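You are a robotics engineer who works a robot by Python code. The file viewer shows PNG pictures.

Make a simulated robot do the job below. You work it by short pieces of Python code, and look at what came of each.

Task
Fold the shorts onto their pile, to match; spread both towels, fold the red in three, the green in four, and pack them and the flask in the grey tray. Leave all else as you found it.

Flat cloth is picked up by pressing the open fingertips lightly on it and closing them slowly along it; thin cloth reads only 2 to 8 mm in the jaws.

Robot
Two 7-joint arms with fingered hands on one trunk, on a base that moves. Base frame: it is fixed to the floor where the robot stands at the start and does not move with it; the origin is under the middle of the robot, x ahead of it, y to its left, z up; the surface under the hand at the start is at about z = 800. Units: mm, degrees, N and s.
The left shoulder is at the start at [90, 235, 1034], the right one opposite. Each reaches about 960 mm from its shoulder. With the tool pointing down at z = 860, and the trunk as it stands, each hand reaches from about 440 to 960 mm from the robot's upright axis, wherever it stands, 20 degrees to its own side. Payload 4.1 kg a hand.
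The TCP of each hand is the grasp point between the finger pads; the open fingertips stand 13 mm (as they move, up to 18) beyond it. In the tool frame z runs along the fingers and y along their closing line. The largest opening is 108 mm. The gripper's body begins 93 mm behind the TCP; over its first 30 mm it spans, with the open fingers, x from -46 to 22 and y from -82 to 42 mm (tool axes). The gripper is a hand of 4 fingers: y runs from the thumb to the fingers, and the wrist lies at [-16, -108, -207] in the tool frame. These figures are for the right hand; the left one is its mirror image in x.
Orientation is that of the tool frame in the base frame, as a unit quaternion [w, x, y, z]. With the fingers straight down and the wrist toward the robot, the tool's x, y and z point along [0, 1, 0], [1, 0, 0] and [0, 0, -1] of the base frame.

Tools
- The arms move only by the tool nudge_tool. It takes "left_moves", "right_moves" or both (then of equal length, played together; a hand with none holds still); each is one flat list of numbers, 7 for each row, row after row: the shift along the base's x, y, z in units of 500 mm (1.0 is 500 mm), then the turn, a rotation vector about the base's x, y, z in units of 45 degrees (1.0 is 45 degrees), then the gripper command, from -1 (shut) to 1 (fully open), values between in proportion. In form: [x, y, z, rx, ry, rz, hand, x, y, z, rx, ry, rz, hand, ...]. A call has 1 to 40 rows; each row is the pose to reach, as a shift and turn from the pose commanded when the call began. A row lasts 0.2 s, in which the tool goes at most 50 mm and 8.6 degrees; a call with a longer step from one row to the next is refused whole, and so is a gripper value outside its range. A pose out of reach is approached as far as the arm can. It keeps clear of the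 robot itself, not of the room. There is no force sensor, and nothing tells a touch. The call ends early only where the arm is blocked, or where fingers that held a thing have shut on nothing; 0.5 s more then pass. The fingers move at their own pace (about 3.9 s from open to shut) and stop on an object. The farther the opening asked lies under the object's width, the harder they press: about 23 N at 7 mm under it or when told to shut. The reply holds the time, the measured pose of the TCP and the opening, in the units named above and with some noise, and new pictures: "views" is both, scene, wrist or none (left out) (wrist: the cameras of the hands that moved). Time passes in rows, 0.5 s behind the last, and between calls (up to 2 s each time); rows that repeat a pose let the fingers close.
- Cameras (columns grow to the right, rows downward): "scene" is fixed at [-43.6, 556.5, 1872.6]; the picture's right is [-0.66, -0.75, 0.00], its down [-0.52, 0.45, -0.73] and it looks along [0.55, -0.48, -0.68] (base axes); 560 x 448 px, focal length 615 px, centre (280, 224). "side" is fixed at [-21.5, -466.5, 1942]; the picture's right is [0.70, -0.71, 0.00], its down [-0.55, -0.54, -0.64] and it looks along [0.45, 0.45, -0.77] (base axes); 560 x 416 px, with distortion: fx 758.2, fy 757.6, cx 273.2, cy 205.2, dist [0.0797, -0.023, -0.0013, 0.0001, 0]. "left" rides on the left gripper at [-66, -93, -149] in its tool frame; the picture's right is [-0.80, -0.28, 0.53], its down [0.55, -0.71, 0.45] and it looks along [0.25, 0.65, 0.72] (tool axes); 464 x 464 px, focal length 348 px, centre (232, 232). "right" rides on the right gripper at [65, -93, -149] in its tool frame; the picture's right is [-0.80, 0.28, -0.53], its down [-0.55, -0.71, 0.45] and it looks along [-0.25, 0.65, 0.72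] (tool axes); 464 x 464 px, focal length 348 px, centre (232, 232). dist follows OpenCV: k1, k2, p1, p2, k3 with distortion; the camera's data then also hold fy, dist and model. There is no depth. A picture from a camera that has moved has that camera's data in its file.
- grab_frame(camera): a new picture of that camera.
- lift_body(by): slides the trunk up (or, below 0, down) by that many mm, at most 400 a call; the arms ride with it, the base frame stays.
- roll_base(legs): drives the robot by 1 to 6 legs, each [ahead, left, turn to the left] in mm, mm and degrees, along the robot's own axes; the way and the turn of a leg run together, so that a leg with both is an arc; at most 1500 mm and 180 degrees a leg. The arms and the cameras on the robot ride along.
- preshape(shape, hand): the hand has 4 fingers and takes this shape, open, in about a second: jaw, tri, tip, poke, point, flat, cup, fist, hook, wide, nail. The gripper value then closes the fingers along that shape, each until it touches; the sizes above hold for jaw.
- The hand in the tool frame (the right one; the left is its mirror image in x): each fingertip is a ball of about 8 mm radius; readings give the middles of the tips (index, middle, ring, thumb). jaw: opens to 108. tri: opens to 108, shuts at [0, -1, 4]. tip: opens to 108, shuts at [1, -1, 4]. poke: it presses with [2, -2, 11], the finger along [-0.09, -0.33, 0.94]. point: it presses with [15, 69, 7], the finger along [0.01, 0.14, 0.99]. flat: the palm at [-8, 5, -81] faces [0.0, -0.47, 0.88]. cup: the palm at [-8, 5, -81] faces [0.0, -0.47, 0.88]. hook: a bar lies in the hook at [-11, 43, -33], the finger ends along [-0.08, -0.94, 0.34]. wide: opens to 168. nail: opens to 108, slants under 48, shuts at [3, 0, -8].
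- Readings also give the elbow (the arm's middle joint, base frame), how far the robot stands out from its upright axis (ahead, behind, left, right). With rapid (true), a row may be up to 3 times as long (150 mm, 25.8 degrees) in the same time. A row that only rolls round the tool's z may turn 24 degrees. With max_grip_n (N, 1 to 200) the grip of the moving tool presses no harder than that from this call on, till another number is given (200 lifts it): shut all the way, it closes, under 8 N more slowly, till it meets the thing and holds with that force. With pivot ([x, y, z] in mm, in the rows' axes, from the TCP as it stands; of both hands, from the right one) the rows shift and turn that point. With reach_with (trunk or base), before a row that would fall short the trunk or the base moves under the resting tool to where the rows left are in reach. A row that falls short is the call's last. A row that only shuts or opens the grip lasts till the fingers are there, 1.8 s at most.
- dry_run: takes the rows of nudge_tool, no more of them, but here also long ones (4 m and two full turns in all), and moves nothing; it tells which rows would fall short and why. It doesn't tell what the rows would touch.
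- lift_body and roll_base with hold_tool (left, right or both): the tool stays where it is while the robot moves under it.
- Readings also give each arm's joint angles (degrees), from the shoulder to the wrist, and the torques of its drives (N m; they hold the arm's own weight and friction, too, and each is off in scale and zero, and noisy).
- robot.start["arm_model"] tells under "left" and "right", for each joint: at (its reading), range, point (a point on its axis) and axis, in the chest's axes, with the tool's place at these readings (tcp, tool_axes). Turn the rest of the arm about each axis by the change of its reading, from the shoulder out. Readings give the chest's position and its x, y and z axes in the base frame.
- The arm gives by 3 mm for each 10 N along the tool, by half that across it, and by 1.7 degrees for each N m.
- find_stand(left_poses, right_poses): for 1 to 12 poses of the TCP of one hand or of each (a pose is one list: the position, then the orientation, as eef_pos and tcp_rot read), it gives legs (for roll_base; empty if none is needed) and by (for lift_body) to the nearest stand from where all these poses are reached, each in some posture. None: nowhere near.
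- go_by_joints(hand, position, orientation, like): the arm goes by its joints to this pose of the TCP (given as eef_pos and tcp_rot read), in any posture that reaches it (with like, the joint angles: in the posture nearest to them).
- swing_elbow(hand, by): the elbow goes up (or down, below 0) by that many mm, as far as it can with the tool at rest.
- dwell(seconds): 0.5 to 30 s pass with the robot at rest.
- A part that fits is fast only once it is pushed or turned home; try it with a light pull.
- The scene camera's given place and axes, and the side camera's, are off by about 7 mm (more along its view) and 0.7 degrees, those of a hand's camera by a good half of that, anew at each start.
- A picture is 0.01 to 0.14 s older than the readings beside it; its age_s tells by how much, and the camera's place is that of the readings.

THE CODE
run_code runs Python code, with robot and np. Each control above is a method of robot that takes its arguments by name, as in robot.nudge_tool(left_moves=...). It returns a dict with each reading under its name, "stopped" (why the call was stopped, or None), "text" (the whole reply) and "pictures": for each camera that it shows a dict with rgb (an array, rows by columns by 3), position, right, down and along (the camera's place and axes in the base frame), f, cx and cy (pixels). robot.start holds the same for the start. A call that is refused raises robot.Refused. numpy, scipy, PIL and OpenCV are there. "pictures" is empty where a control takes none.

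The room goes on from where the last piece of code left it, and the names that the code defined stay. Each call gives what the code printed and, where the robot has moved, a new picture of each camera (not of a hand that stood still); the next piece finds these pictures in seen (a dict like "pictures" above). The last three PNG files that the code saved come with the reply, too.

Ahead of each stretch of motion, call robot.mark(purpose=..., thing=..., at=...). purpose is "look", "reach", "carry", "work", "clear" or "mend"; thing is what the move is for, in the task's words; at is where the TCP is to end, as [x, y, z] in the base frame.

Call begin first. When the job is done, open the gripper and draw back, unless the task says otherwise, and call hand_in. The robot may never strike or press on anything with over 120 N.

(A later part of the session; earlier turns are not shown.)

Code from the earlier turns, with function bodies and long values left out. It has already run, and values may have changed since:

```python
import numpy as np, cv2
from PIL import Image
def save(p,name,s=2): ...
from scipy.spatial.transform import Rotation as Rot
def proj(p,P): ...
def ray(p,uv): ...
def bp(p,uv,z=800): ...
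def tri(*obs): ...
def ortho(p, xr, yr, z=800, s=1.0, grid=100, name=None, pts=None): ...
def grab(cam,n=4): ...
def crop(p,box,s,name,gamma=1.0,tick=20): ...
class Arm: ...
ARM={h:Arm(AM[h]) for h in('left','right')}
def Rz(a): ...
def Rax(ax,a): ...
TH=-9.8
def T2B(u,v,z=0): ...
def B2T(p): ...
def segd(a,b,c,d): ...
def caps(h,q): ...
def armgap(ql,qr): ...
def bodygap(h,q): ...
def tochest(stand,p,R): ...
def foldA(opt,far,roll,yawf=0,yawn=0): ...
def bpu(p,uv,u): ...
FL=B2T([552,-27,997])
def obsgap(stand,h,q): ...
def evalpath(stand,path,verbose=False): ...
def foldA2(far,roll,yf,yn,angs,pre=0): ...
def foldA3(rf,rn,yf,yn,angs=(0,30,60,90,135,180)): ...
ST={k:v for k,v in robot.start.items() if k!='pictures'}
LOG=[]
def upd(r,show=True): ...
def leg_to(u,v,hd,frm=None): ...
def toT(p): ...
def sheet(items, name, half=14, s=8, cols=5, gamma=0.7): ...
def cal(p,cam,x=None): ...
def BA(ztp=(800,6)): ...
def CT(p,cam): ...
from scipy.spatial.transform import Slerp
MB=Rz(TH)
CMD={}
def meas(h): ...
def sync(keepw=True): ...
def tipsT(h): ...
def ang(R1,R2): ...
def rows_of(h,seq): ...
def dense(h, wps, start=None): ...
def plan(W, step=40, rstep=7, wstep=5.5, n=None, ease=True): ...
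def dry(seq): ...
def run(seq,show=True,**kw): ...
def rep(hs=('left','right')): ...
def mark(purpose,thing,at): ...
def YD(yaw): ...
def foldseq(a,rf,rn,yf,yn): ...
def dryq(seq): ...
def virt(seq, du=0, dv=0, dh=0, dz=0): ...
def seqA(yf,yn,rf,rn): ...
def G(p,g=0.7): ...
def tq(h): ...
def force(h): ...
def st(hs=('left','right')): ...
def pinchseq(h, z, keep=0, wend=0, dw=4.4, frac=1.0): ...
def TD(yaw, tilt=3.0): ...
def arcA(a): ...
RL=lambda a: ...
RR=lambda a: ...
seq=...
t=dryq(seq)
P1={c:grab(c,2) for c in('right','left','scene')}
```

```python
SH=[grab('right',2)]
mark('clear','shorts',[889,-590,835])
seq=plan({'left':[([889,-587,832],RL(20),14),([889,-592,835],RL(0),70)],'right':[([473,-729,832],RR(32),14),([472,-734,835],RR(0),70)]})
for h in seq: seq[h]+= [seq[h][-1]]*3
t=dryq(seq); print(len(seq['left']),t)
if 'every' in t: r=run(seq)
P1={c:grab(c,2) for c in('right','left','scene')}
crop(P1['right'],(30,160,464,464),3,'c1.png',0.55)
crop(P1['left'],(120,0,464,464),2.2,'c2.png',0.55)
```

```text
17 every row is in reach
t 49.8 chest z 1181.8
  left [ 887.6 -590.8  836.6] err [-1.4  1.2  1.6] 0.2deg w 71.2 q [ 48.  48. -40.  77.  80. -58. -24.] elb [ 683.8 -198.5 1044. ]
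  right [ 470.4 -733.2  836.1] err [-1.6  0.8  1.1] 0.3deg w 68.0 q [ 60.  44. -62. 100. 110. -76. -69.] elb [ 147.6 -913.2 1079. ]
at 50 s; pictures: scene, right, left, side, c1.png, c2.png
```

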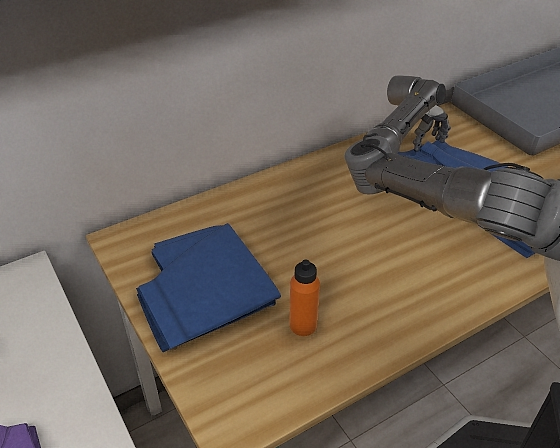

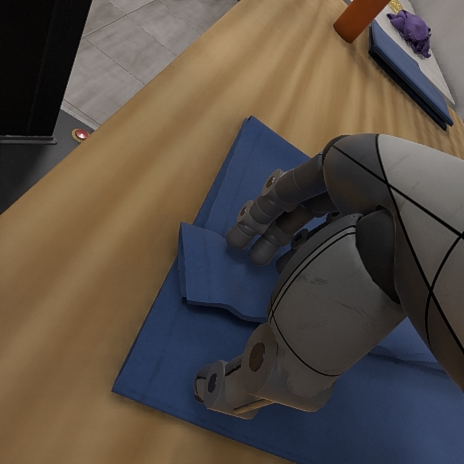

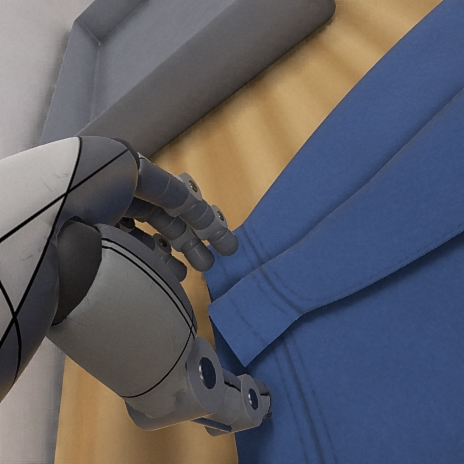

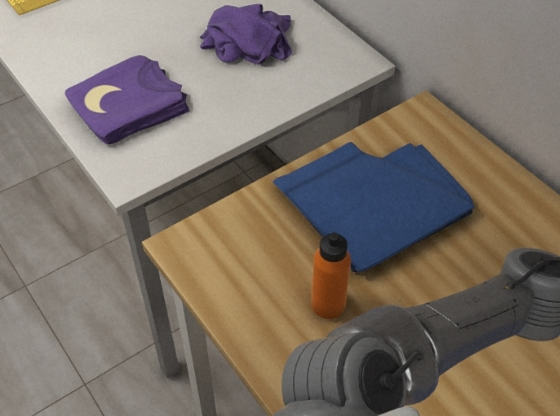

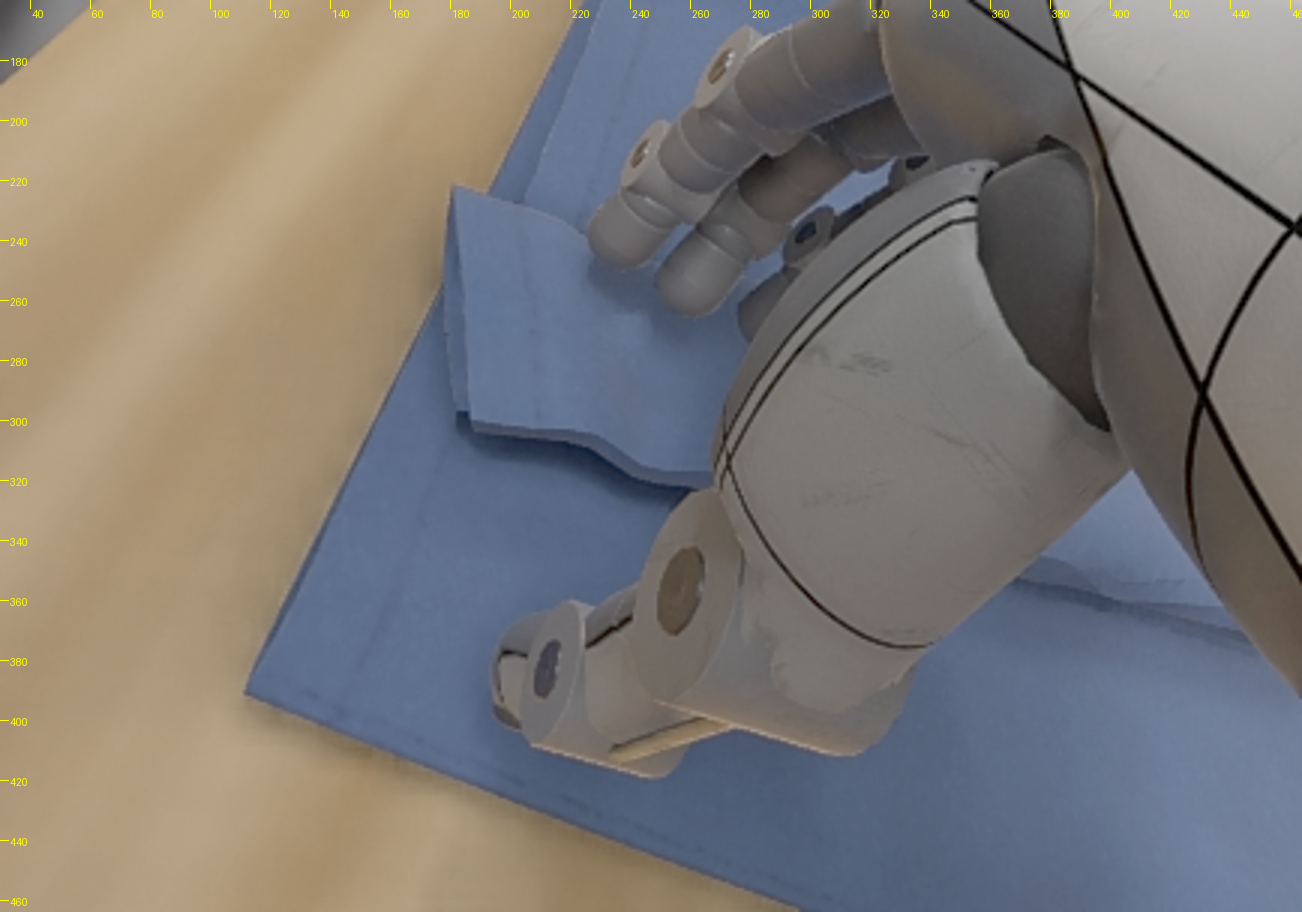

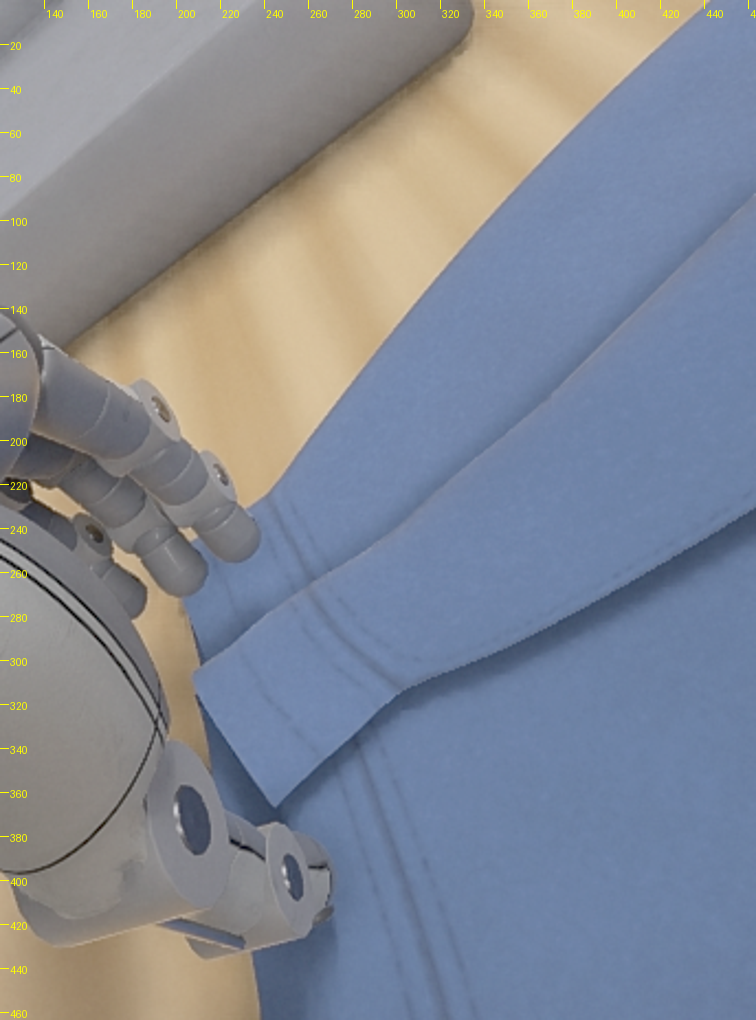

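```python
def mosaic(pics,xr,yr,z,s,name,grid=50,pts=None,g=0.65):
    ims=[ortho(G(CT(p,c),g),xr,yr,z=z,s=s,grid=grid,pts=pts) for c,p in pics]
    out=Image.new('RGB',(sum(i.width for i in ims),ims[0].height)); x=0
    for i in ims: out.paste(i,(x,0)); x+=i.width
    out.save(name)
mosaic([('left',P1['left']),('right',P1['right'])],(400,960),(-820,-450),820,1.8,'o1.png',pts=np.r_[tipsT('left'),tipsT('right')])
mosaic([('scene',P1['scene'])],(400,960),(-820,-450),815,1.8,'o2.png')
print(tri((CT(P1['left'],'left'),(245.5,366.5)),(CT(P1['scene'],'scene'),(423,147))))
```

```text
(array([ 885.7, -562.3,  833.6]), [2.4, 2.4])
at 50 s; pictures: o1.png, o2.png
```

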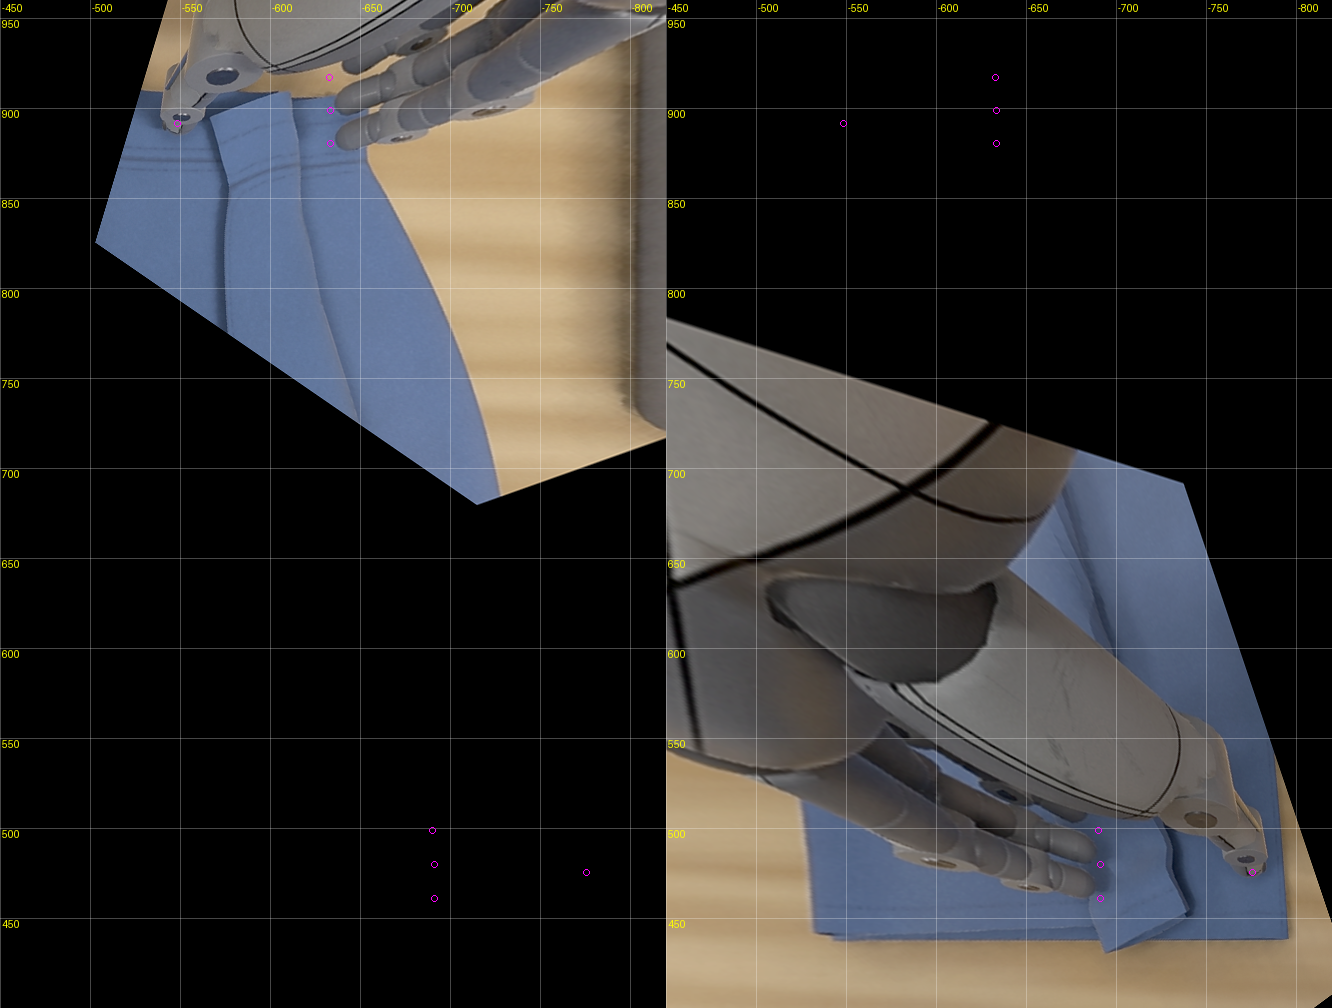

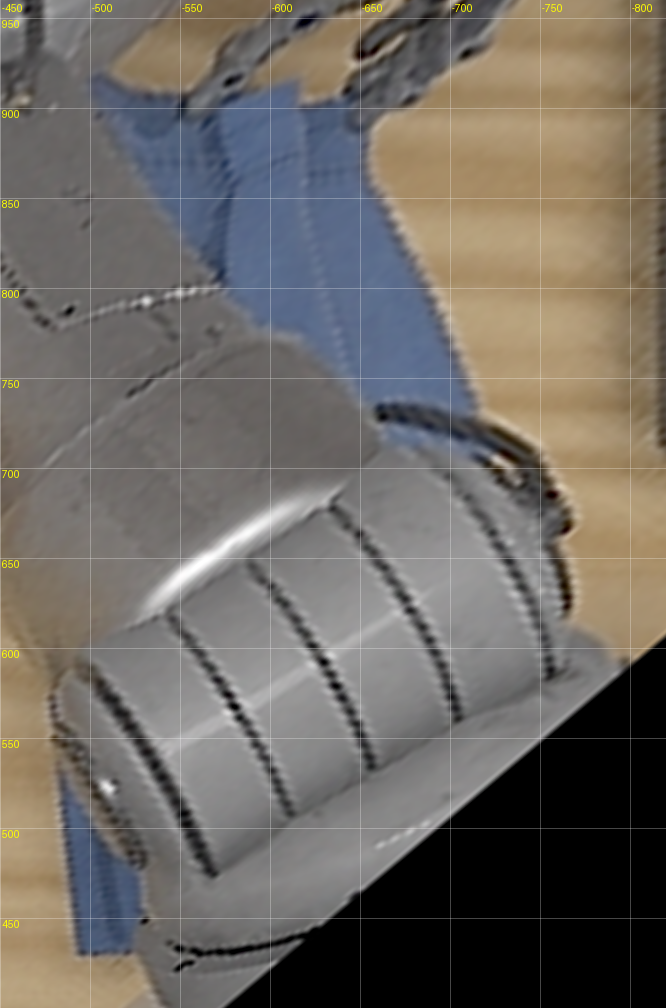

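```python
def tipto(R,loc,P): return np.array(P,float)-R@np.array(loc,float)
Rl,Rr=RL(-18),RR(-22); lt,rtp=(5,-42.5,2.2),(0,42.5,4.2)
mark('mend','shorts',tipto(Rl,lt,[800,-685,822]))
W={'left':[(tipto(RL(-10),lt,[850,-546,838]),RL(-10),70),(tipto(Rl,lt,[803,-549,819]),Rl)],
   'right':[(tipto(RR(-12),rtp,[510,-650,845]),RR(-12),70),(tipto(Rr,rtp,[545,-622,819]),Rr)]}
s1=plan(W,step=22)
t=dryq(s1); print(t)
if 'every' in t:
    r=run(s1,show=False)
    s2=plan({'left':[(tipto(Rl,lt,[803,-640,819]),),(tipto(Rl,lt,[803,-682,823]),)],'right':[(tipto(Rr,rtp,[545,-708,819]),),(tipto(Rr,rtp,[545,-752,823]),)]},step=14)
    t=dryq(s2); print(t)
    if 'every' in t: r=run(s2)
P1={c:grab(c,2) for c in('right','left','scene')}
mosaic([('left',P1['left']),('right',P1['right'])],(400,960),(-860,-450),812,1.7,'o1.png',pts=np.r_[tipsT('left'),tipsT('right')])
```

```text
every row is in reach
every row is in reach
t 54.4 chest z 1182.5
  left [ 798.1 -720.3  841.4] err [-1.3  0.8  1.1] 0.2deg w 71.4 q [ 43.  37. -38.  84.  68. -42. -15.] elb [ 650.8 -236.7  984. ]
  right [ 543.7 -790.7  841.5] err [-1.3  0.1  0.7] 0.2deg w 68.9 q [ 71.  36. -70.  90.  94. -79. -65.] elb [ 220.8 -890.4 1117. ]
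at 55 s; pictures: scene, right, left, side, o1.png
```

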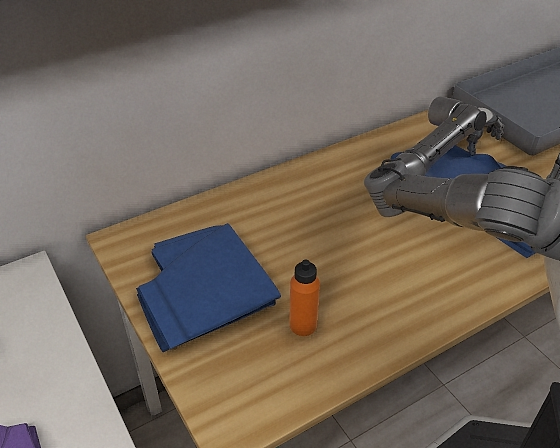

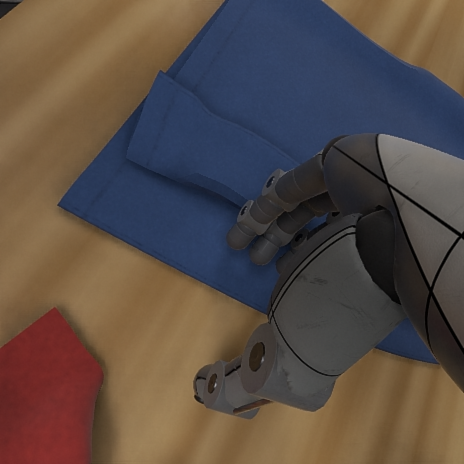

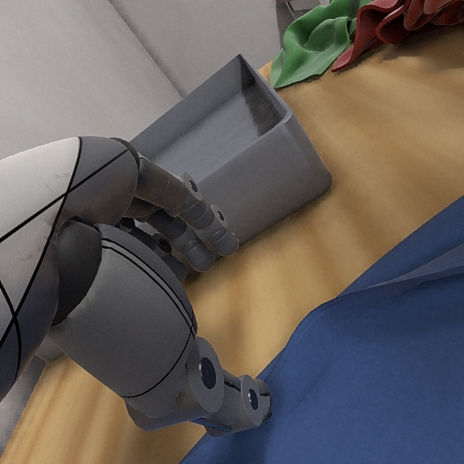

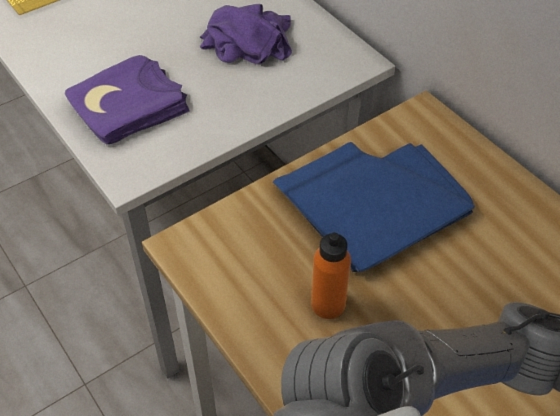

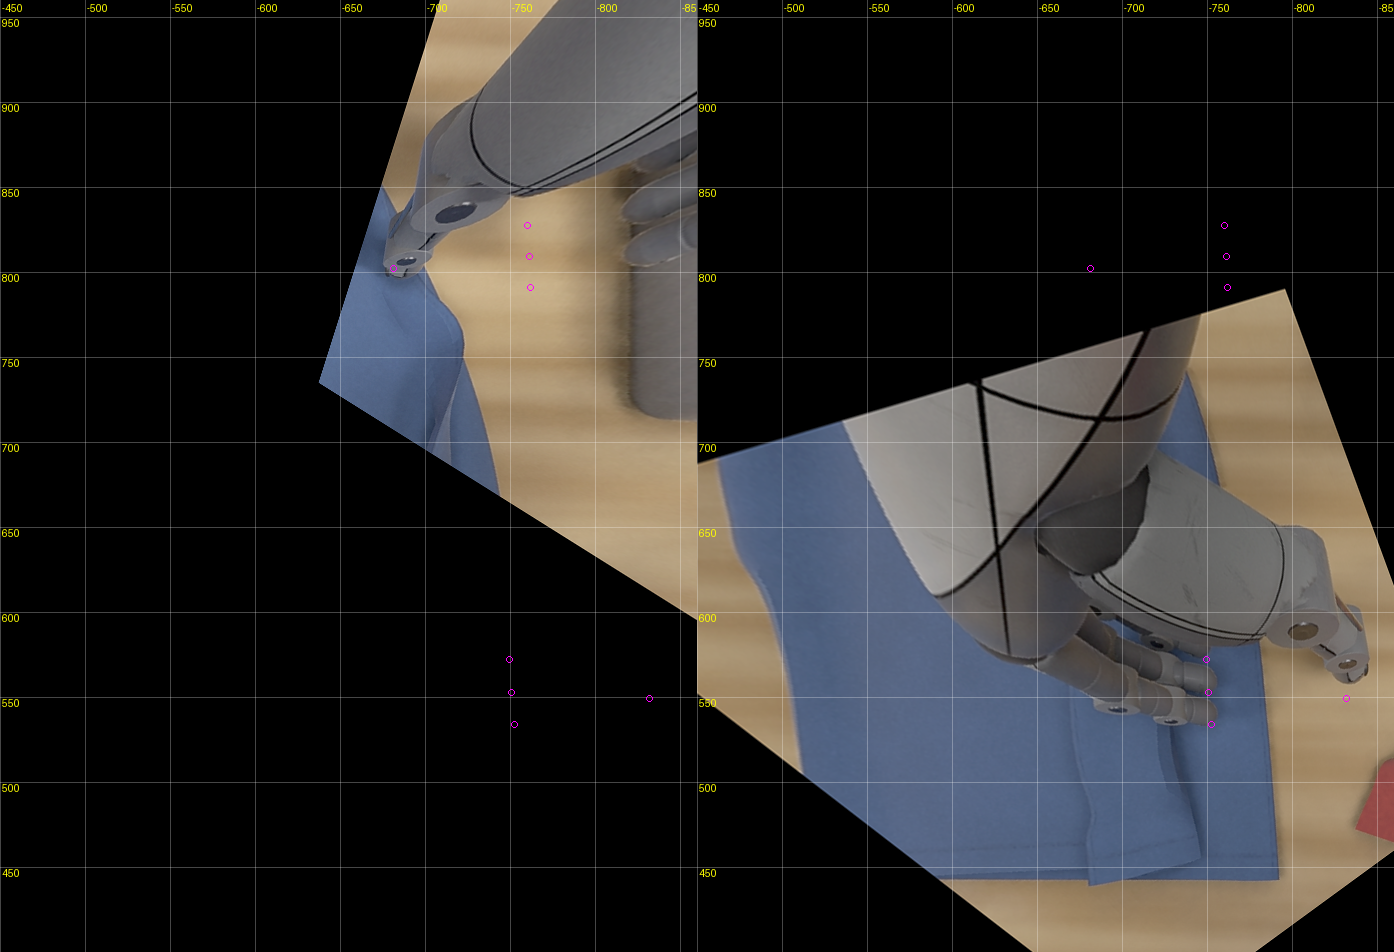

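```python
Rl=RL(-8)
mark('mend','shorts',tipto(Rl,lt,[445,-775,822]))
W={'left':[(tipto(Rl,lt,[770,-668,821]),Rl),(tipto(Rl,lt,[700,-672,818]),Rl)],
   'right':[([515,-860,920],YD(75)),([440,-1020,1010],YD(35))]}
s1=plan(W,step=36); t=dryq(s1); print(t)
if 'every' in t:
    r=run(s1,show=False)
    s2=plan({'left':[(tipto(Rl,lt,p),) for p in([620,-693,817.5],[540,-720,817.5],[475,-747,817.5],[455,-778,820])]},step=16)
    t=dryq(s2); print(t)
    if 'every' in t: r=run(s2)
P1={c:grab(c,2) for c in('right','left','scene')}
mosaic([('left',P1['left']),('scene',P1['scene'])],(400,960),(-860,-450),810,1.7,'o1.png',pts=np.r_[tipsT('left'),tipsT('right')])
```

```text
every row is in reach
every row is in reach
t 62.3 chest z 1182.0
  left [ 450.3 -818.6  831.3] err [-1.2  0.8  1. ] 0.1deg w 68.9 q [ 42.  12. -59. 104.  19. -66.  33.] elb [ 544.6 -356.5  911. ]
at 62 s; pictures: scene, right, left, side, o1.png
```

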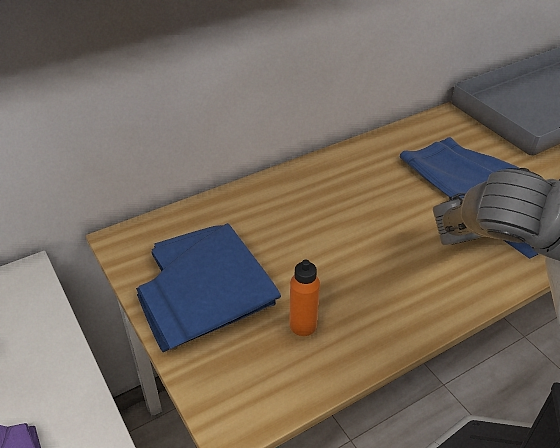

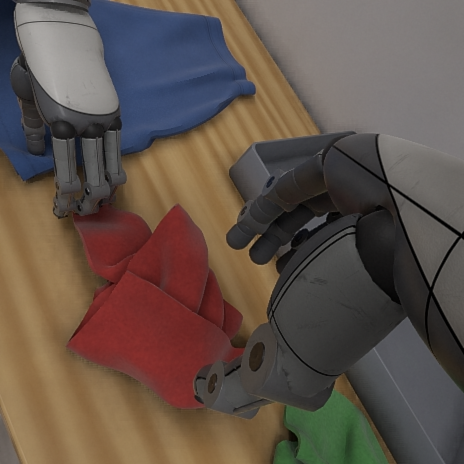

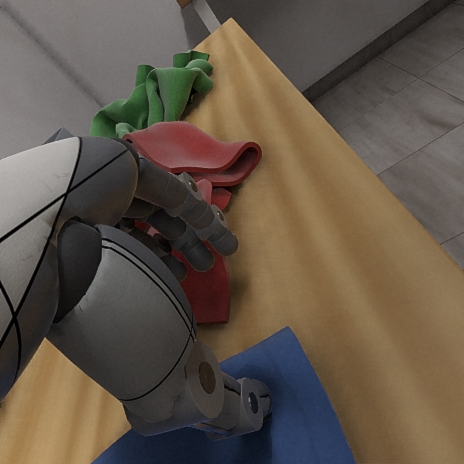

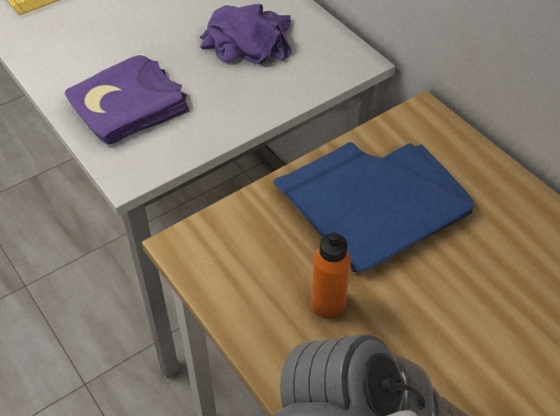

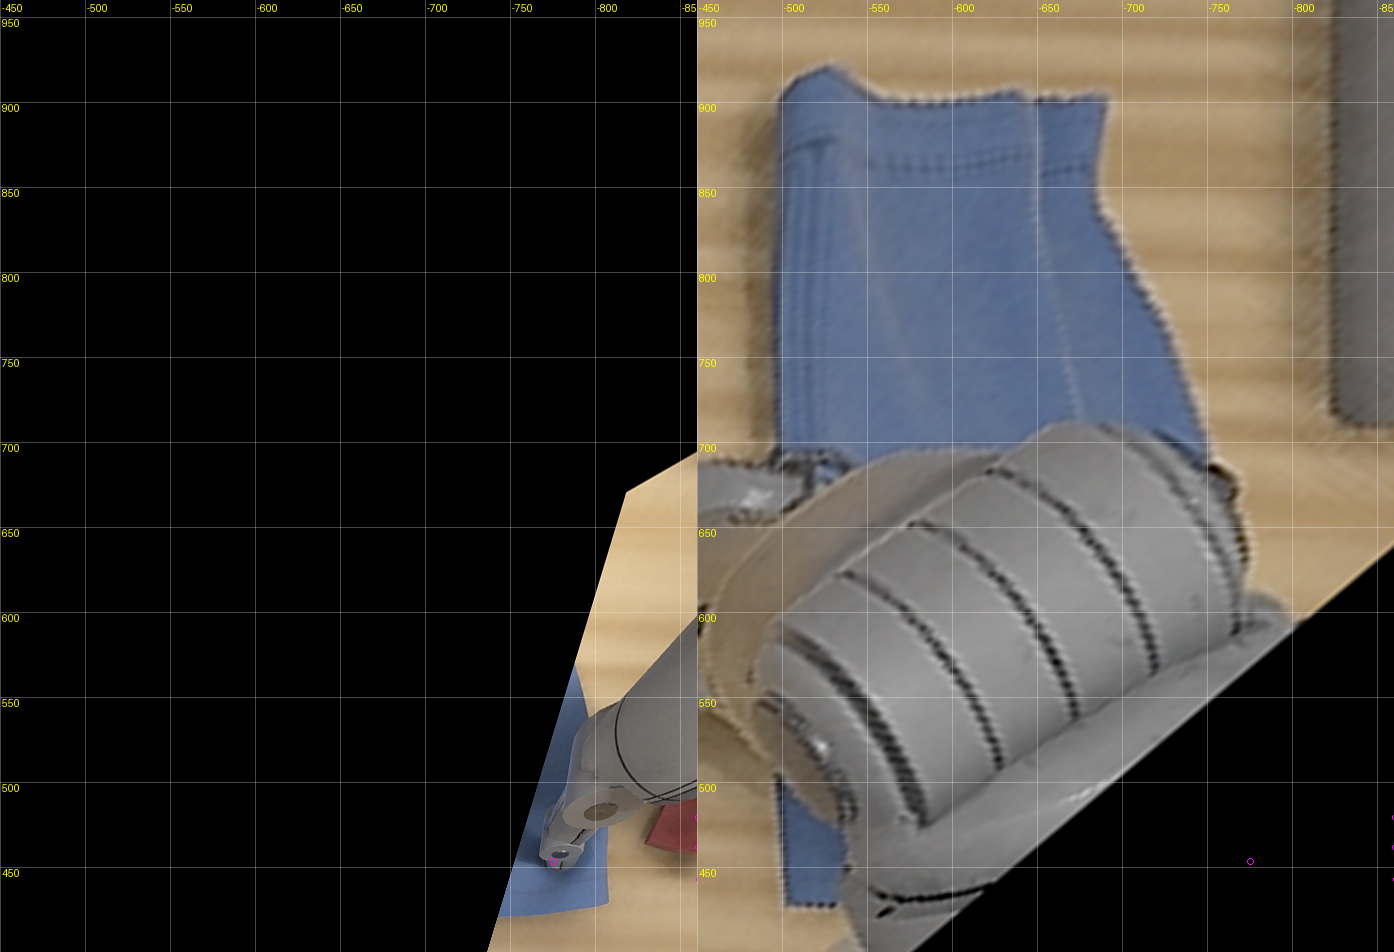

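```python
def chestT(s=None):
    s=ST if s is None else s
    return MB.T@np.array(s['chest position']),Rot.from_matrix(MB.T@np.array(s['chest axes']).T).as_matrix()
def track(h,q,poses,kn=0.0,pref=None,Wt=None,sub=4):
    a=ARM[h]; q=q.copy(); Wt=np.ones(7) if Wt is None else Wt; out=[]
    for p,R in poses:
        for k in range(sub):
            x,Rx,pts,ax=a.fk(q)
            e=np.r_[(p-x)/1000,Rot.from_matrix(R@Rx.T).as_rotvec()]
            J=np.r_[np.cross(ax,x-pts).T/1000,ax.T]; Ji=(Wt[:,None]*J.T)@np.linalg.inv(J@(Wt[:,None]*J.T)+1e-5*np.eye(6))
            dq=Ji@e
            if kn: dq+=(np.eye(7)-Ji@J)@(kn/sub*((a.q0 if pref is None else pref)-q))
            m=np.abs(dq).max(); q=np.clip(q+dq*min(1,.3/max(m,1e-9)),a.rng[:,0]+.03,a.rng[:,1]-.03)
        out.append(q.copy())
    return out
c0,C0=chestT()
poses=[(C0.T@(p-c0),C0.T@R) for p,R,w in s1['left']+s2['left']]
q0=np.radians(LOG[-3]['left_joint angles']); print(np.degrees(q0),ST['left_joint angles'])
for kn in (0,0.02,0.05,0.15):
  for nm,pref in (('start',None),('mid',ARM['left'].rng.mean(1))):
    qs=track('left',q0,poses,kn,pref); print(kn,nm,np.degrees(qs[-1]),C0@ARM['left'].fk(qs[-1])[2][3]+c0)
poses=[(C0.T@(p-c0),C0.T@R) for p,R,w in s1['right']]
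q0=np.radians(LOG[-3]['right_joint angles']); print(np.degrees(q0),LOG[-2]['right_joint angles'],ST['right_joint angles'])
for kn in (0,0.02,0.05,0.15):
    qs=track('right',q0,poses,kn); print(kn,np.degrees(qs[-1]))
crop(P1['right'],(0,0,300,220),4,'c1.png',0.6)
```

```text
[ 43.3  37.3 -37.7  84.4  68.  -41.7 -14.7] [42.0, 12.1, -58.6, 103.5, 19.1, -66.3, 33.3]
0 start [ 39.7   9.6 -55.3 102.2  18.6 -67.2  28.8] [ 527.3 -359.3  899.1]
0 mid [ 39.7   9.6 -55.3 102.2  18.6 -67.2  28.8] [ 527.3 -359.3  899.1]
0.02 start [ 44.1  13.7 -60.9 102.7  20.1 -64.1  36. ] [ 557.7 -359.2  922.5]
0.02 mid [ 39.6   9.5 -55.2 102.2  18.6 -67.2  28.6] [ 526.6 -359.3  898.6]
0.05 start [ 47.6  16.5 -65.3 103.   21.  -61.7  41.4] [ 577.9 -360.7  942.3]
0.05 mid [ 39.4   9.4 -55.  102.2  18.5 -67.3  28.4] [ 525.6 -359.4  897.9]
0.15 start [ 50.9  18.7 -69.3 103.2  21.5 -59.5  46.2] [ 594.1 -363.3  961.4]
0.15 mid [ 38.9   8.8 -54.3 102.1  18.3 -67.7  27.5] [ 521.2 -359.6  895.1]
[ 70.9  35.7 -70.3  90.4  94.5 -78.9 -65.1] [68.3, 66.3, -53.5, 84.3, 114.2, -71.7, -45.7] [68.5, 66.2, -53.5, 84.3, 114.1, -71.9, -45.5]
0 [ 68.4  65.  -53.2  82.4 113.8 -72.8 -46.2]
0.02 [ 64.7  63.  -46.1  82.6 109.6 -76.3 -44.6]
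0.05 [ 61.1  60.3 -38.8  82.7 105.  -80.4 -43.3]
0.15 [ 57.1  55.9 -29.2  82.8  98.7 -86.6 -41.9]
at 62 s; pictures: c1.png
```

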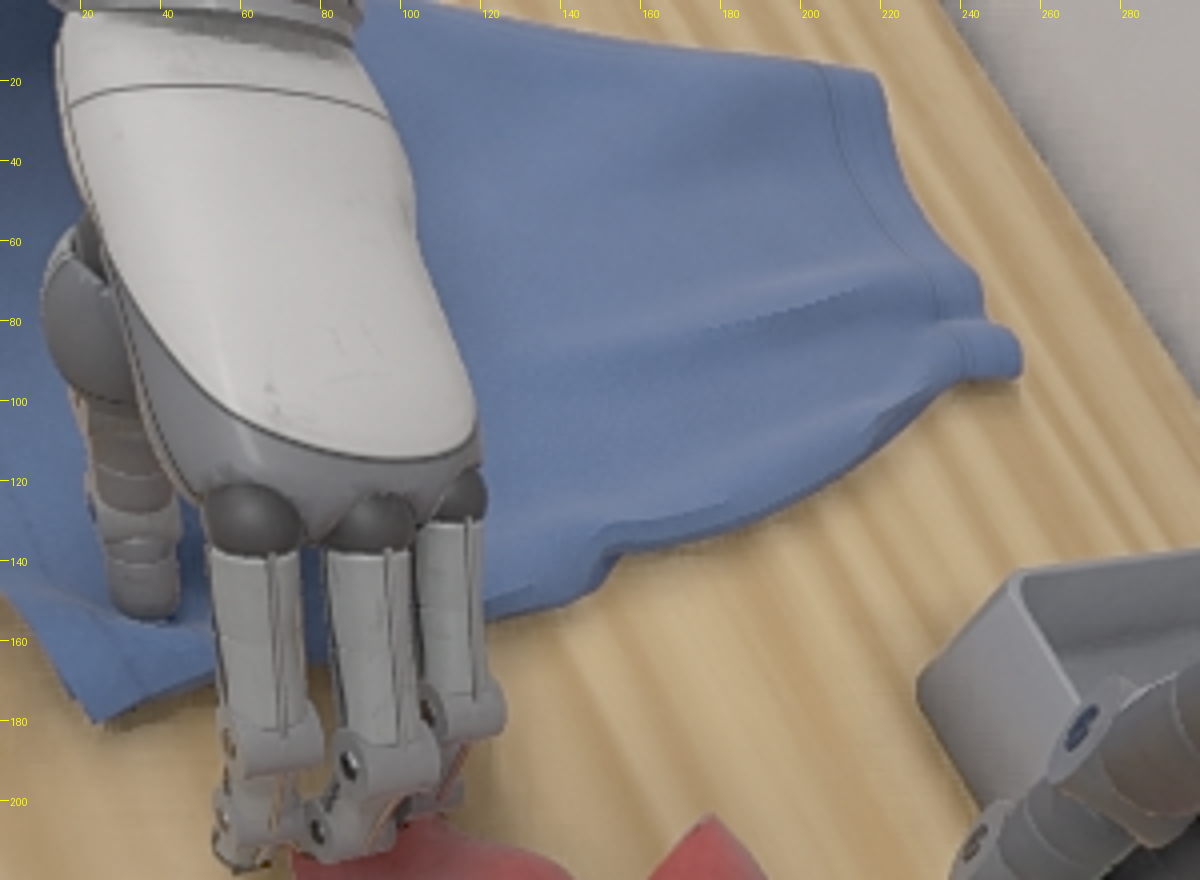

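```python
def poseT(s,h): return MB.T@np.array(s[h+'_eef_pos']),MB.T@Rot.from_quat(np.roll(s[h+'_tcp_rot'],-1)).as_matrix()
CAMT={}
for h in('left','right'):
    p,R=meas(h); c=CT(P1[h],h); CAMT[h]=(R.T@(c['position']-p),R.T@np.array([c['right'],c['down'],c['along']]).T)
def camat(h,p,R):
    o,M=CAMT[h]; A=R@M
    return {'position':np.array(p)+R@o,'right':A[:,0],'down':A[:,1],'along':A[:,2],'f':348.1,'cx':232.,'cy':232.}
print([(i,l['t']) for i,l in enumerate(LOG)])
L42=[l for l in LOG if abs(l['t']-40.3)<.06][0]; L46=[l for l in LOG if abs(l['t']-46.0)<.06][0]; L38=[l for l in LOG if abs(l['t']-37.5)<.06][0]
c42,c46,c38=[camat('right',*poseT(l,'right')) for l in(L42,L46,L38)]
print('shelf corner',tri((c42,(329,33)),(c46,(266,104))))
print('bracket tip',tri((c38,(398,55)),(c46,(365,72))))
for c,uv in((c46,(464,0)),(c38,(464,4)),(c38,(320,60))):
    o,d=ray(c,uv); print([o+d*(z-o[2])/d[2] for z in(1400,1450,1500)])
crop(SH[0],(230,0,464,200),4,'c1.png',0.7)
```

```text
[(0, 2.4), (1, 5.5), (2, 7.3), (3, 8.9), (4, 14.9), (5, 16.2), (6, 16.8), (7, 17.5), (8, 21.7), (9, 24.6), (10, 26.4), (11, 29.4), (12, 31.1), (13, 32.6), (14, 37.5), (15, 40.3), (16, 46.0), (17, 49.8), (18, 51.7), (19, 54.4), (20, 58.0), (21, 62.3)]
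shelf corner (array([ 759.4, 2030.1, 1558.7]), [1.1, 1.1])
bracket tip (array([ 813.3,  474.8, 1531.5]), [2.3, 2.3])
[array([ 667.8, -243.5, 1400. ]), array([ 693.1, -180.3, 1450. ]), array([ 718.5, -117.1, 1500. ])]
[array([ 630.9, -195.2, 1400. ]), array([ 664.5, -103.9, 1450. ]), array([ 698.2,  -12.6, 1500. ])]
[array([ 643.9,  652.6, 1400. ]), array([ 679.4,  868.7, 1450. ]), array([ 715. , 1084.7, 1500. ])]
at 62 s; pictures: c1.png
```

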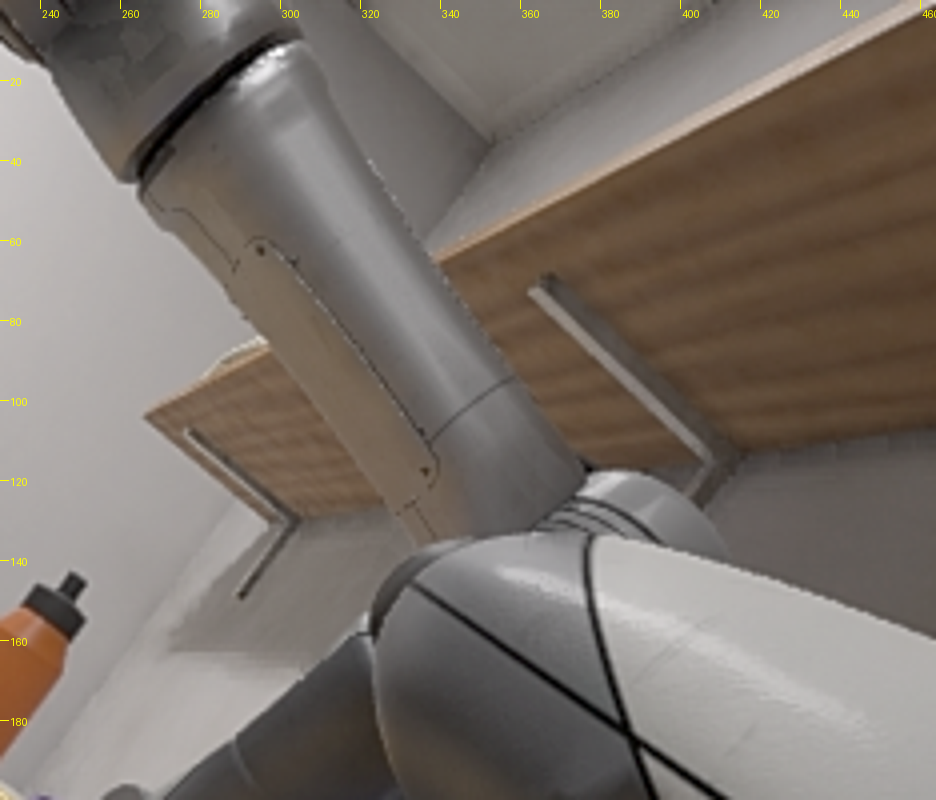

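```python
def standT(s=None):
    s=ST if s is None else s; x,y,h=s['robot x, y, heading']; c=B2T([x,y]); return (c[0],c[1],h-TH,s['chest position'][2])
print(standT())
crop(P1['scene'],(420,360,560,448),7,'c1.png',0.5)
scn=CT(P1['scene'],'scene'); ur,vr,hd,cz=standT()
for z in(200,300,400):
    print(z,[ (Rz(-hd)@(bp(scn,uv,z)-[ur,vr,0]))[:2] for uv in((447,433),(472,416),(520,421),(451,447))])
def capsW(stand,h,q):
    ur,vr,hd,cz=stand; M=Rz(hd); W=lambda p:M@(p+[4,0,0])+[ur,vr,cz]
    x,R,pts,ax=ARM[h].fk(q); sx=1 if h=='right' else -1
    T=lambda v:x+R@(np.array(v,float)*[sx,1,1])
    C=[(pts[1],pts[3],60),(pts[3]-45*ax[3],pts[3]+45*ax[3],58),(pts[3],pts[5],48),(pts[5]-45*ax[5],pts[5]+45*ax[5],50),(pts[5],T([-14,-60,-140]),42),(T([-14,-60,-140]),T([-13,10,-90]),40),(T([65,-93,-149]),T([30,-85,-165]),22)]
    return [(W(a),W(b),r) for a,b,r in C]
FLASK=[True]
def clear(stand,h,q):
    C=capsW(stand,h,q)
    fl=min(min(segd(a,b,np.r_[FL[:2],820],np.r_[FL[:2],945])-r-32,segd(a,b,np.r_[FL[:2],950],np.r_[FL[:2],980])-r-21) for a,b,r in C) if FLASK[0] else 999
    tb=min(min(a[2],b[2])-r-800 for a,b,r in C)
    top=min([1540-p[2]-r for a,b,r in C for p in(a,b) if p[0]+r>740]+[999]); wall=min(1075-p[0]-r for a,b,r in C for p in(a,b))
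    return fl,tb,top,wall
def sim(stand,q,seq):
    q=dict(q); n=len(next(iter(seq.values()))); res=dict(err=0,flask=999,table=999,shelf=999,wall=999,arms=999,body=999,ext=0)
    Q={h:track(h,q[h],[tochest(stand,p,R) for p,R,*_ in s],0.005,sub=3) for h,s in seq.items()}
    for i in range(n):
        for h in seq:
            q[h]=Q[h][i]
            if i%2 and i<n-1: continue
            pc,Rc=tochest(stand,seq[h][i][0],seq[h][i][1]); x,R,pts,ax=ARM[h].fk(q[h])
            res['err']=max(res['err'],np.linalg.norm(x-pc)); res['ext']=max(res['ext'],np.linalg.norm(pts[5]-pts[1]))
            for k,v in zip(('flask','table','shelf','wall'),clear(stand,h,q[h])): res[k]=min(res[k],v)
            res['body']=min(res['body'],bodygap(h,q[h]))
        if not(i%2) or i==n-1: res['arms']=min(res['arms'],armgap(q['left'],q['right']))
    return {k:int(v) for k,v in res.items()},q
def qnow(): return {h:np.radians(ST[h+'_joint angles']) for h in('left','right')}
def lin(wps,step=40,rstep=8):
    out=[]
    for a,b in zip(wps,wps[1:]):
        n=max(1,int(np.ceil(max(np.linalg.norm(np.subtract(b[0],a[0]))/step,ang(a[1],b[1])/rstep))))
        S=Slerp([0,1],Rot.from_matrix([a[1],b[1]]))
        out+=[(np.array(a[0],float)+(np.array(b[0],float)-a[0])*k/n,S(k/n).as_matrix(),0) for k in range(1,n+1)]
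    return out
def lay(u,dv,roll,yaw=88):
    ks=np.linspace(0,1,9)
    return [(np.array([u,335+dv-250*k,1095-245*k]),Rax([1,0,0],roll*k)@YD(yaw),0) for k in ks]
res=[]
for hd in(5,20,35,50):
  for vr in(-200,-100,0,100):
    for cz in(1200,1300):
      for ur in (110,):
        S=(ur,vr,hd,cz); seq={'left':lay(665,0,10),'right':lay(865,-8,25)}; q={}
        for h in seq: q[h],e,_=ARM[h].ik(*tochest(S,*seq[h][0][:2]))
        r,_=sim(S,q,seq)
        if r['err']<5: print(S,r)
```

```text
(np.float64(110.3612360024674), np.float64(-331.6550129095107), -40.099999999999994, 1182.0)
200 [array([220.7, 163.5]), array([287.5,  87.3]), array([292. , -52.1]), array([178.4, 154.2])]
300 [array([162.8, 184. ]), array([225.5, 112.4]), array([229.8, -18.6]), array([123. , 175.3])]
400 [array([104.8, 204.6]), array([163.6, 137.5]), array([167.6,  14.9]), array([ 67.6, 196.4])]
(110, 0, 20, 1200) {'err': 2, 'flask': 31, 'table': 95, 'shelf': 173, 'wall': 107, 'arms': 23, 'body': 242, 'ext': 727}
(110, 0, 20, 1300) {'err': 0, 'flask': 31, 'table': 95, 'shelf': 171, 'wall': 109, 'arms': 26, 'body': 208, 'ext': 725}
(110, 100, 20, 1200) {'err': 0, 'flask': 31, 'table': 95, 'shelf': 177, 'wall': 106, 'arms': 26, 'body': 172, 'ext': 692}
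(110, -100, 35, 1200) {'err': 1, 'flask': 28, 'table': 95, 'shelf': 174, 'wall': 105, 'arms': 26, 'body': 220, 'ext': 725}
(110, -100, 35, 1300) {'err': 0, 'flask': 31, 'table': 95, 'shelf': 174, 'wall': 106, 'arms': 26, 'body': 174, 'ext': 721}
(110, -200, 50, 1200) {'err': 4, 'flask': 31, 'table': 95, 'shelf': 177, 'wall': 103, 'arms': 22, 'body': 169, 'ext': 727}
at 62 s; pictures: c1.png
```

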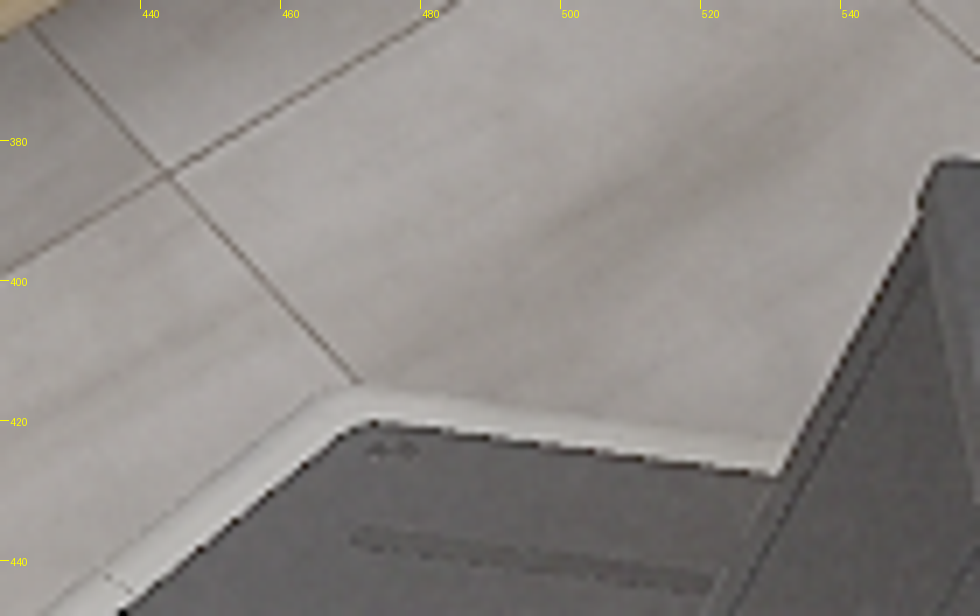

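```python
def toStand(S,S2,p,R):
    # the pose that a hand has at stand S2 if it rides along from stand S
    M=Rz(S2[2]-S[2]); return M@(np.array(p,float)-[S[0],S[1],S[3]])+[S2[0],S2[1],S2[3]],M@R
def swing(c0,c1,half,a0,a1,n=12,u_off=0):
    out={'left':[],'right':[]}
    for k in np.linspace(0,1,n+1)[1:]:
        a=a0+(a1-a0)*k; c=np.array(c0,float)+(np.array(c1,float)-c0)*k; d=Rz(a)@np.array([0,half,0])
        out['left'].append((c+d,YD(a),0)); out['right'].append((c-d,YD(a),0))
    return out
def cat(*seqs): return {h:sum([list(s[h]) for s in seqs],[]) for h in seqs[0]}
def pad(seq):
    n=max(len(s) for s in seq.values())
    return {h:[s[min(len(s)-1,int(round((i+1)*len(s)/n))-1 if int(round((i+1)*len(s)/n))>0 else 0)] for i in range(n)] for h,s in seq.items()}
S=standT()
for S1 in ((110,-600,25),(110,-680,25),(110,-760,25),(80,-700,25),(110,-560,10)):
  for dz in (0,80):
    S1_=S1+(S[3]+dz,); Sd=S[:3]+(S[3]+dz,)
    pre={'left':([641,-520,960],YD(0)),'right':([641,-728,960],YD(0))}
    s0=pad({h:lin([(CMD[h][0],CMD[h][1]),toStand(S1_[:3]+(S[3],),S,*pre[h])]) for h in pre})
    r0,q=sim(S,qnow(),s0)
    s=cat({h:lin([(np.array(pre[h][0])+[0,0,dz],YD(0)),(np.array(pre[h][0])*[1,1,0]+[0,0,815],YD(0)),(np.array(pre[h][0])*[1,1,0]+[0,0,1115],YD(0))]) for h in pre},swing([641,-624,1115],[780,S1[1]+270,1125],104,0,63+S1[2]))
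    r1,q=sim(S1_,q,s)
    S2=(110,55,25,S1_[3]); r2,q=sim(S2,q,{'left':lay(662,0,10),'right':lay(870,-8,25)})
    print(S1_,'\n  ',r0,'\n  ',r1,'\n  ',r2)
```

```text
(110, -600, 25, 1182.0) 
   {'err': 141, 'flask': 298, 'table': 29, 'shelf': 999, 'wall': 442, 'arms': 90, 'body': 185, 'ext': 589} 
   {'err': 151, 'flask': 246, 'table': 28, 'shelf': 141, 'wall': 88, 'arms': 29, 'body': 182, 'ext': 701} 
   {'err': 0, 'flask': 28, 'table': 95, 'shelf': 178, 'wall': 101, 'arms': 34, 'body': 184, 'ext': 687}
(110, -600, 25, 1262.0) 
   {'err': 141, 'flask': 298, 'table': 29, 'shelf': 999, 'wall': 442, 'arms': 90, 'body': 185, 'ext': 589} 
   {'err': 150, 'flask': 255, 'table': 87, 'shelf': 140, 'wall': 88, 'arms': 30, 'body': 176, 'ext': 691} 
   {'err': 28, 'flask': 40, 'table': 95, 'shelf': 177, 'wall': 101, 'arms': 34, 'body': 165, 'ext': 700}
(110, -680, 25, 1182.0) 
   {'err': 94, 'flask': 291, 'table': 30, 'shelf': 999, 'wall': 415, 'arms': 84, 'body': 207, 'ext': 589} 
   {'err': 94, 'flask': 281, 'table': 27, 'shelf': 141, 'wall': 88, 'arms': 30, 'body': 202, 'ext': 701} 
   {'err': 0, 'flask': 28, 'table': 95, 'shelf': 178, 'wall': 101, 'arms': 34, 'body': 184, 'ext': 687}
(110, -680, 25, 1262.0) 
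   {'err': 94, 'flask': 291, 'table': 30, 'shelf': 999, 'wall': 415, 'arms': 84, 'body': 207, 'ext': 589} 
   {'err': 94, 'flask': 299, 'table': 86, 'shelf': 140, 'wall': 88, 'arms': 29, 'body': 186, 'ext': 691} 
   {'err': 28, 'flask': 40, 'table': 95, 'shelf': 177, 'wall': 101, 'arms': 34, 'body': 165, 'ext': 700}
(110, -760, 25, 1182.0) 
   {'err': 37, 'flask': 282, 'table': 30, 'shelf': 999, 'wall': 375, 'arms': 40, 'body': 208, 'ext': 590} 
   {'err': 39, 'flask': 314, 'table': 33, 'shelf': 140, 'wall': 88, 'arms': 30, 'body': 179, 'ext': 700} 
   {'err': 0, 'flask': 28, 'table': 95, 'shelf': 178, 'wall': 101, 'arms': 34, 'body': 184, 'ext': 686}
(110, -760, 25, 1262.0) 
   {'err': 37, 'flask': 282, 'table': 30, 'shelf': 999, 'wall': 375, 'arms': 40, 'body': 208, 'ext': 590} 
   {'err': 39, 'flask': 336, 'table': 90, 'shelf': 139, 'wall': 88, 'arms': 29, 'body': 178, 'ext': 691} 
   {'err': 28, 'flask': 40, 'table': 95, 'shelf': 177, 'wall': 101, 'arms': 34, 'body': 165, 'ext': 700}
(80, -700, 25, 1182.0) 
   {'err': 46, 'flask': 292, 'table': 33, 'shelf': 999, 'wall': 404, 'arms': 51, 'body': 232, 'ext': 592} 
   {'err': 52, 'flask': 303, 'table': 38, 'shelf': 140, 'wall': 94, 'arms': 29, 'body': 212, 'ext': 726} 
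   {'err': 4, 'flask': 28, 'table': 95, 'shelf': 178, 'wall': 101, 'arms': 33, 'body': 184, 'ext': 686}
(80, -700, 25, 1262.0) 
   {'err': 46, 'flask': 292, 'table': 33, 'shelf': 999, 'wall': 404, 'arms': 51, 'body': 232, 'ext': 592} 
   {'err': 51, 'flask': 324, 'table': 95, 'shelf': 140, 'wall': 92, 'arms': 28, 'body': 211, 'ext': 717} 
   {'err': 28, 'flask': 40, 'table': 95, 'shelf': 177, 'wall': 101, 'arms': 33, 'body': 165, 'ext': 700}
(110, -560, 10, 1182.0) 
   {'err': 57, 'flask': 289, 'table': 23, 'shelf': 999, 'wall': 431, 'arms': 64, 'body': 178, 'ext': 589} 
   {'err': 65, 'flask': 210, 'table': 16, 'shelf': 141, 'wall': 125, 'arms': 31, 'body': 175, 'ext': 722} 
   {'err': 5, 'flask': 28, 'table': 95, 'shelf': 179, 'wall': 101, 'arms': 32, 'body': 184, 'ext': 685}
(110, -560, 10, 1262.0) 
   {'err': 57, 'flask': 289, 'table': 23, 'shelf': 999, 'wall': 431, 'arms': 64, 'body': 178, 'ext': 589} 
   {'err': 64, 'flask': 210, 'table': 77, 'shelf': 140, 'wall': 123, 'arms': 30, 'body': 176, 'ext': 713} 
   {'err': 28, 'flask': 40, 'table': 95, 'shelf': 178, 'wall': 101, 'arms': 33, 'body': 165, 'ext': 700}
at 62 s; pictures: none, as the robot has not moved
```

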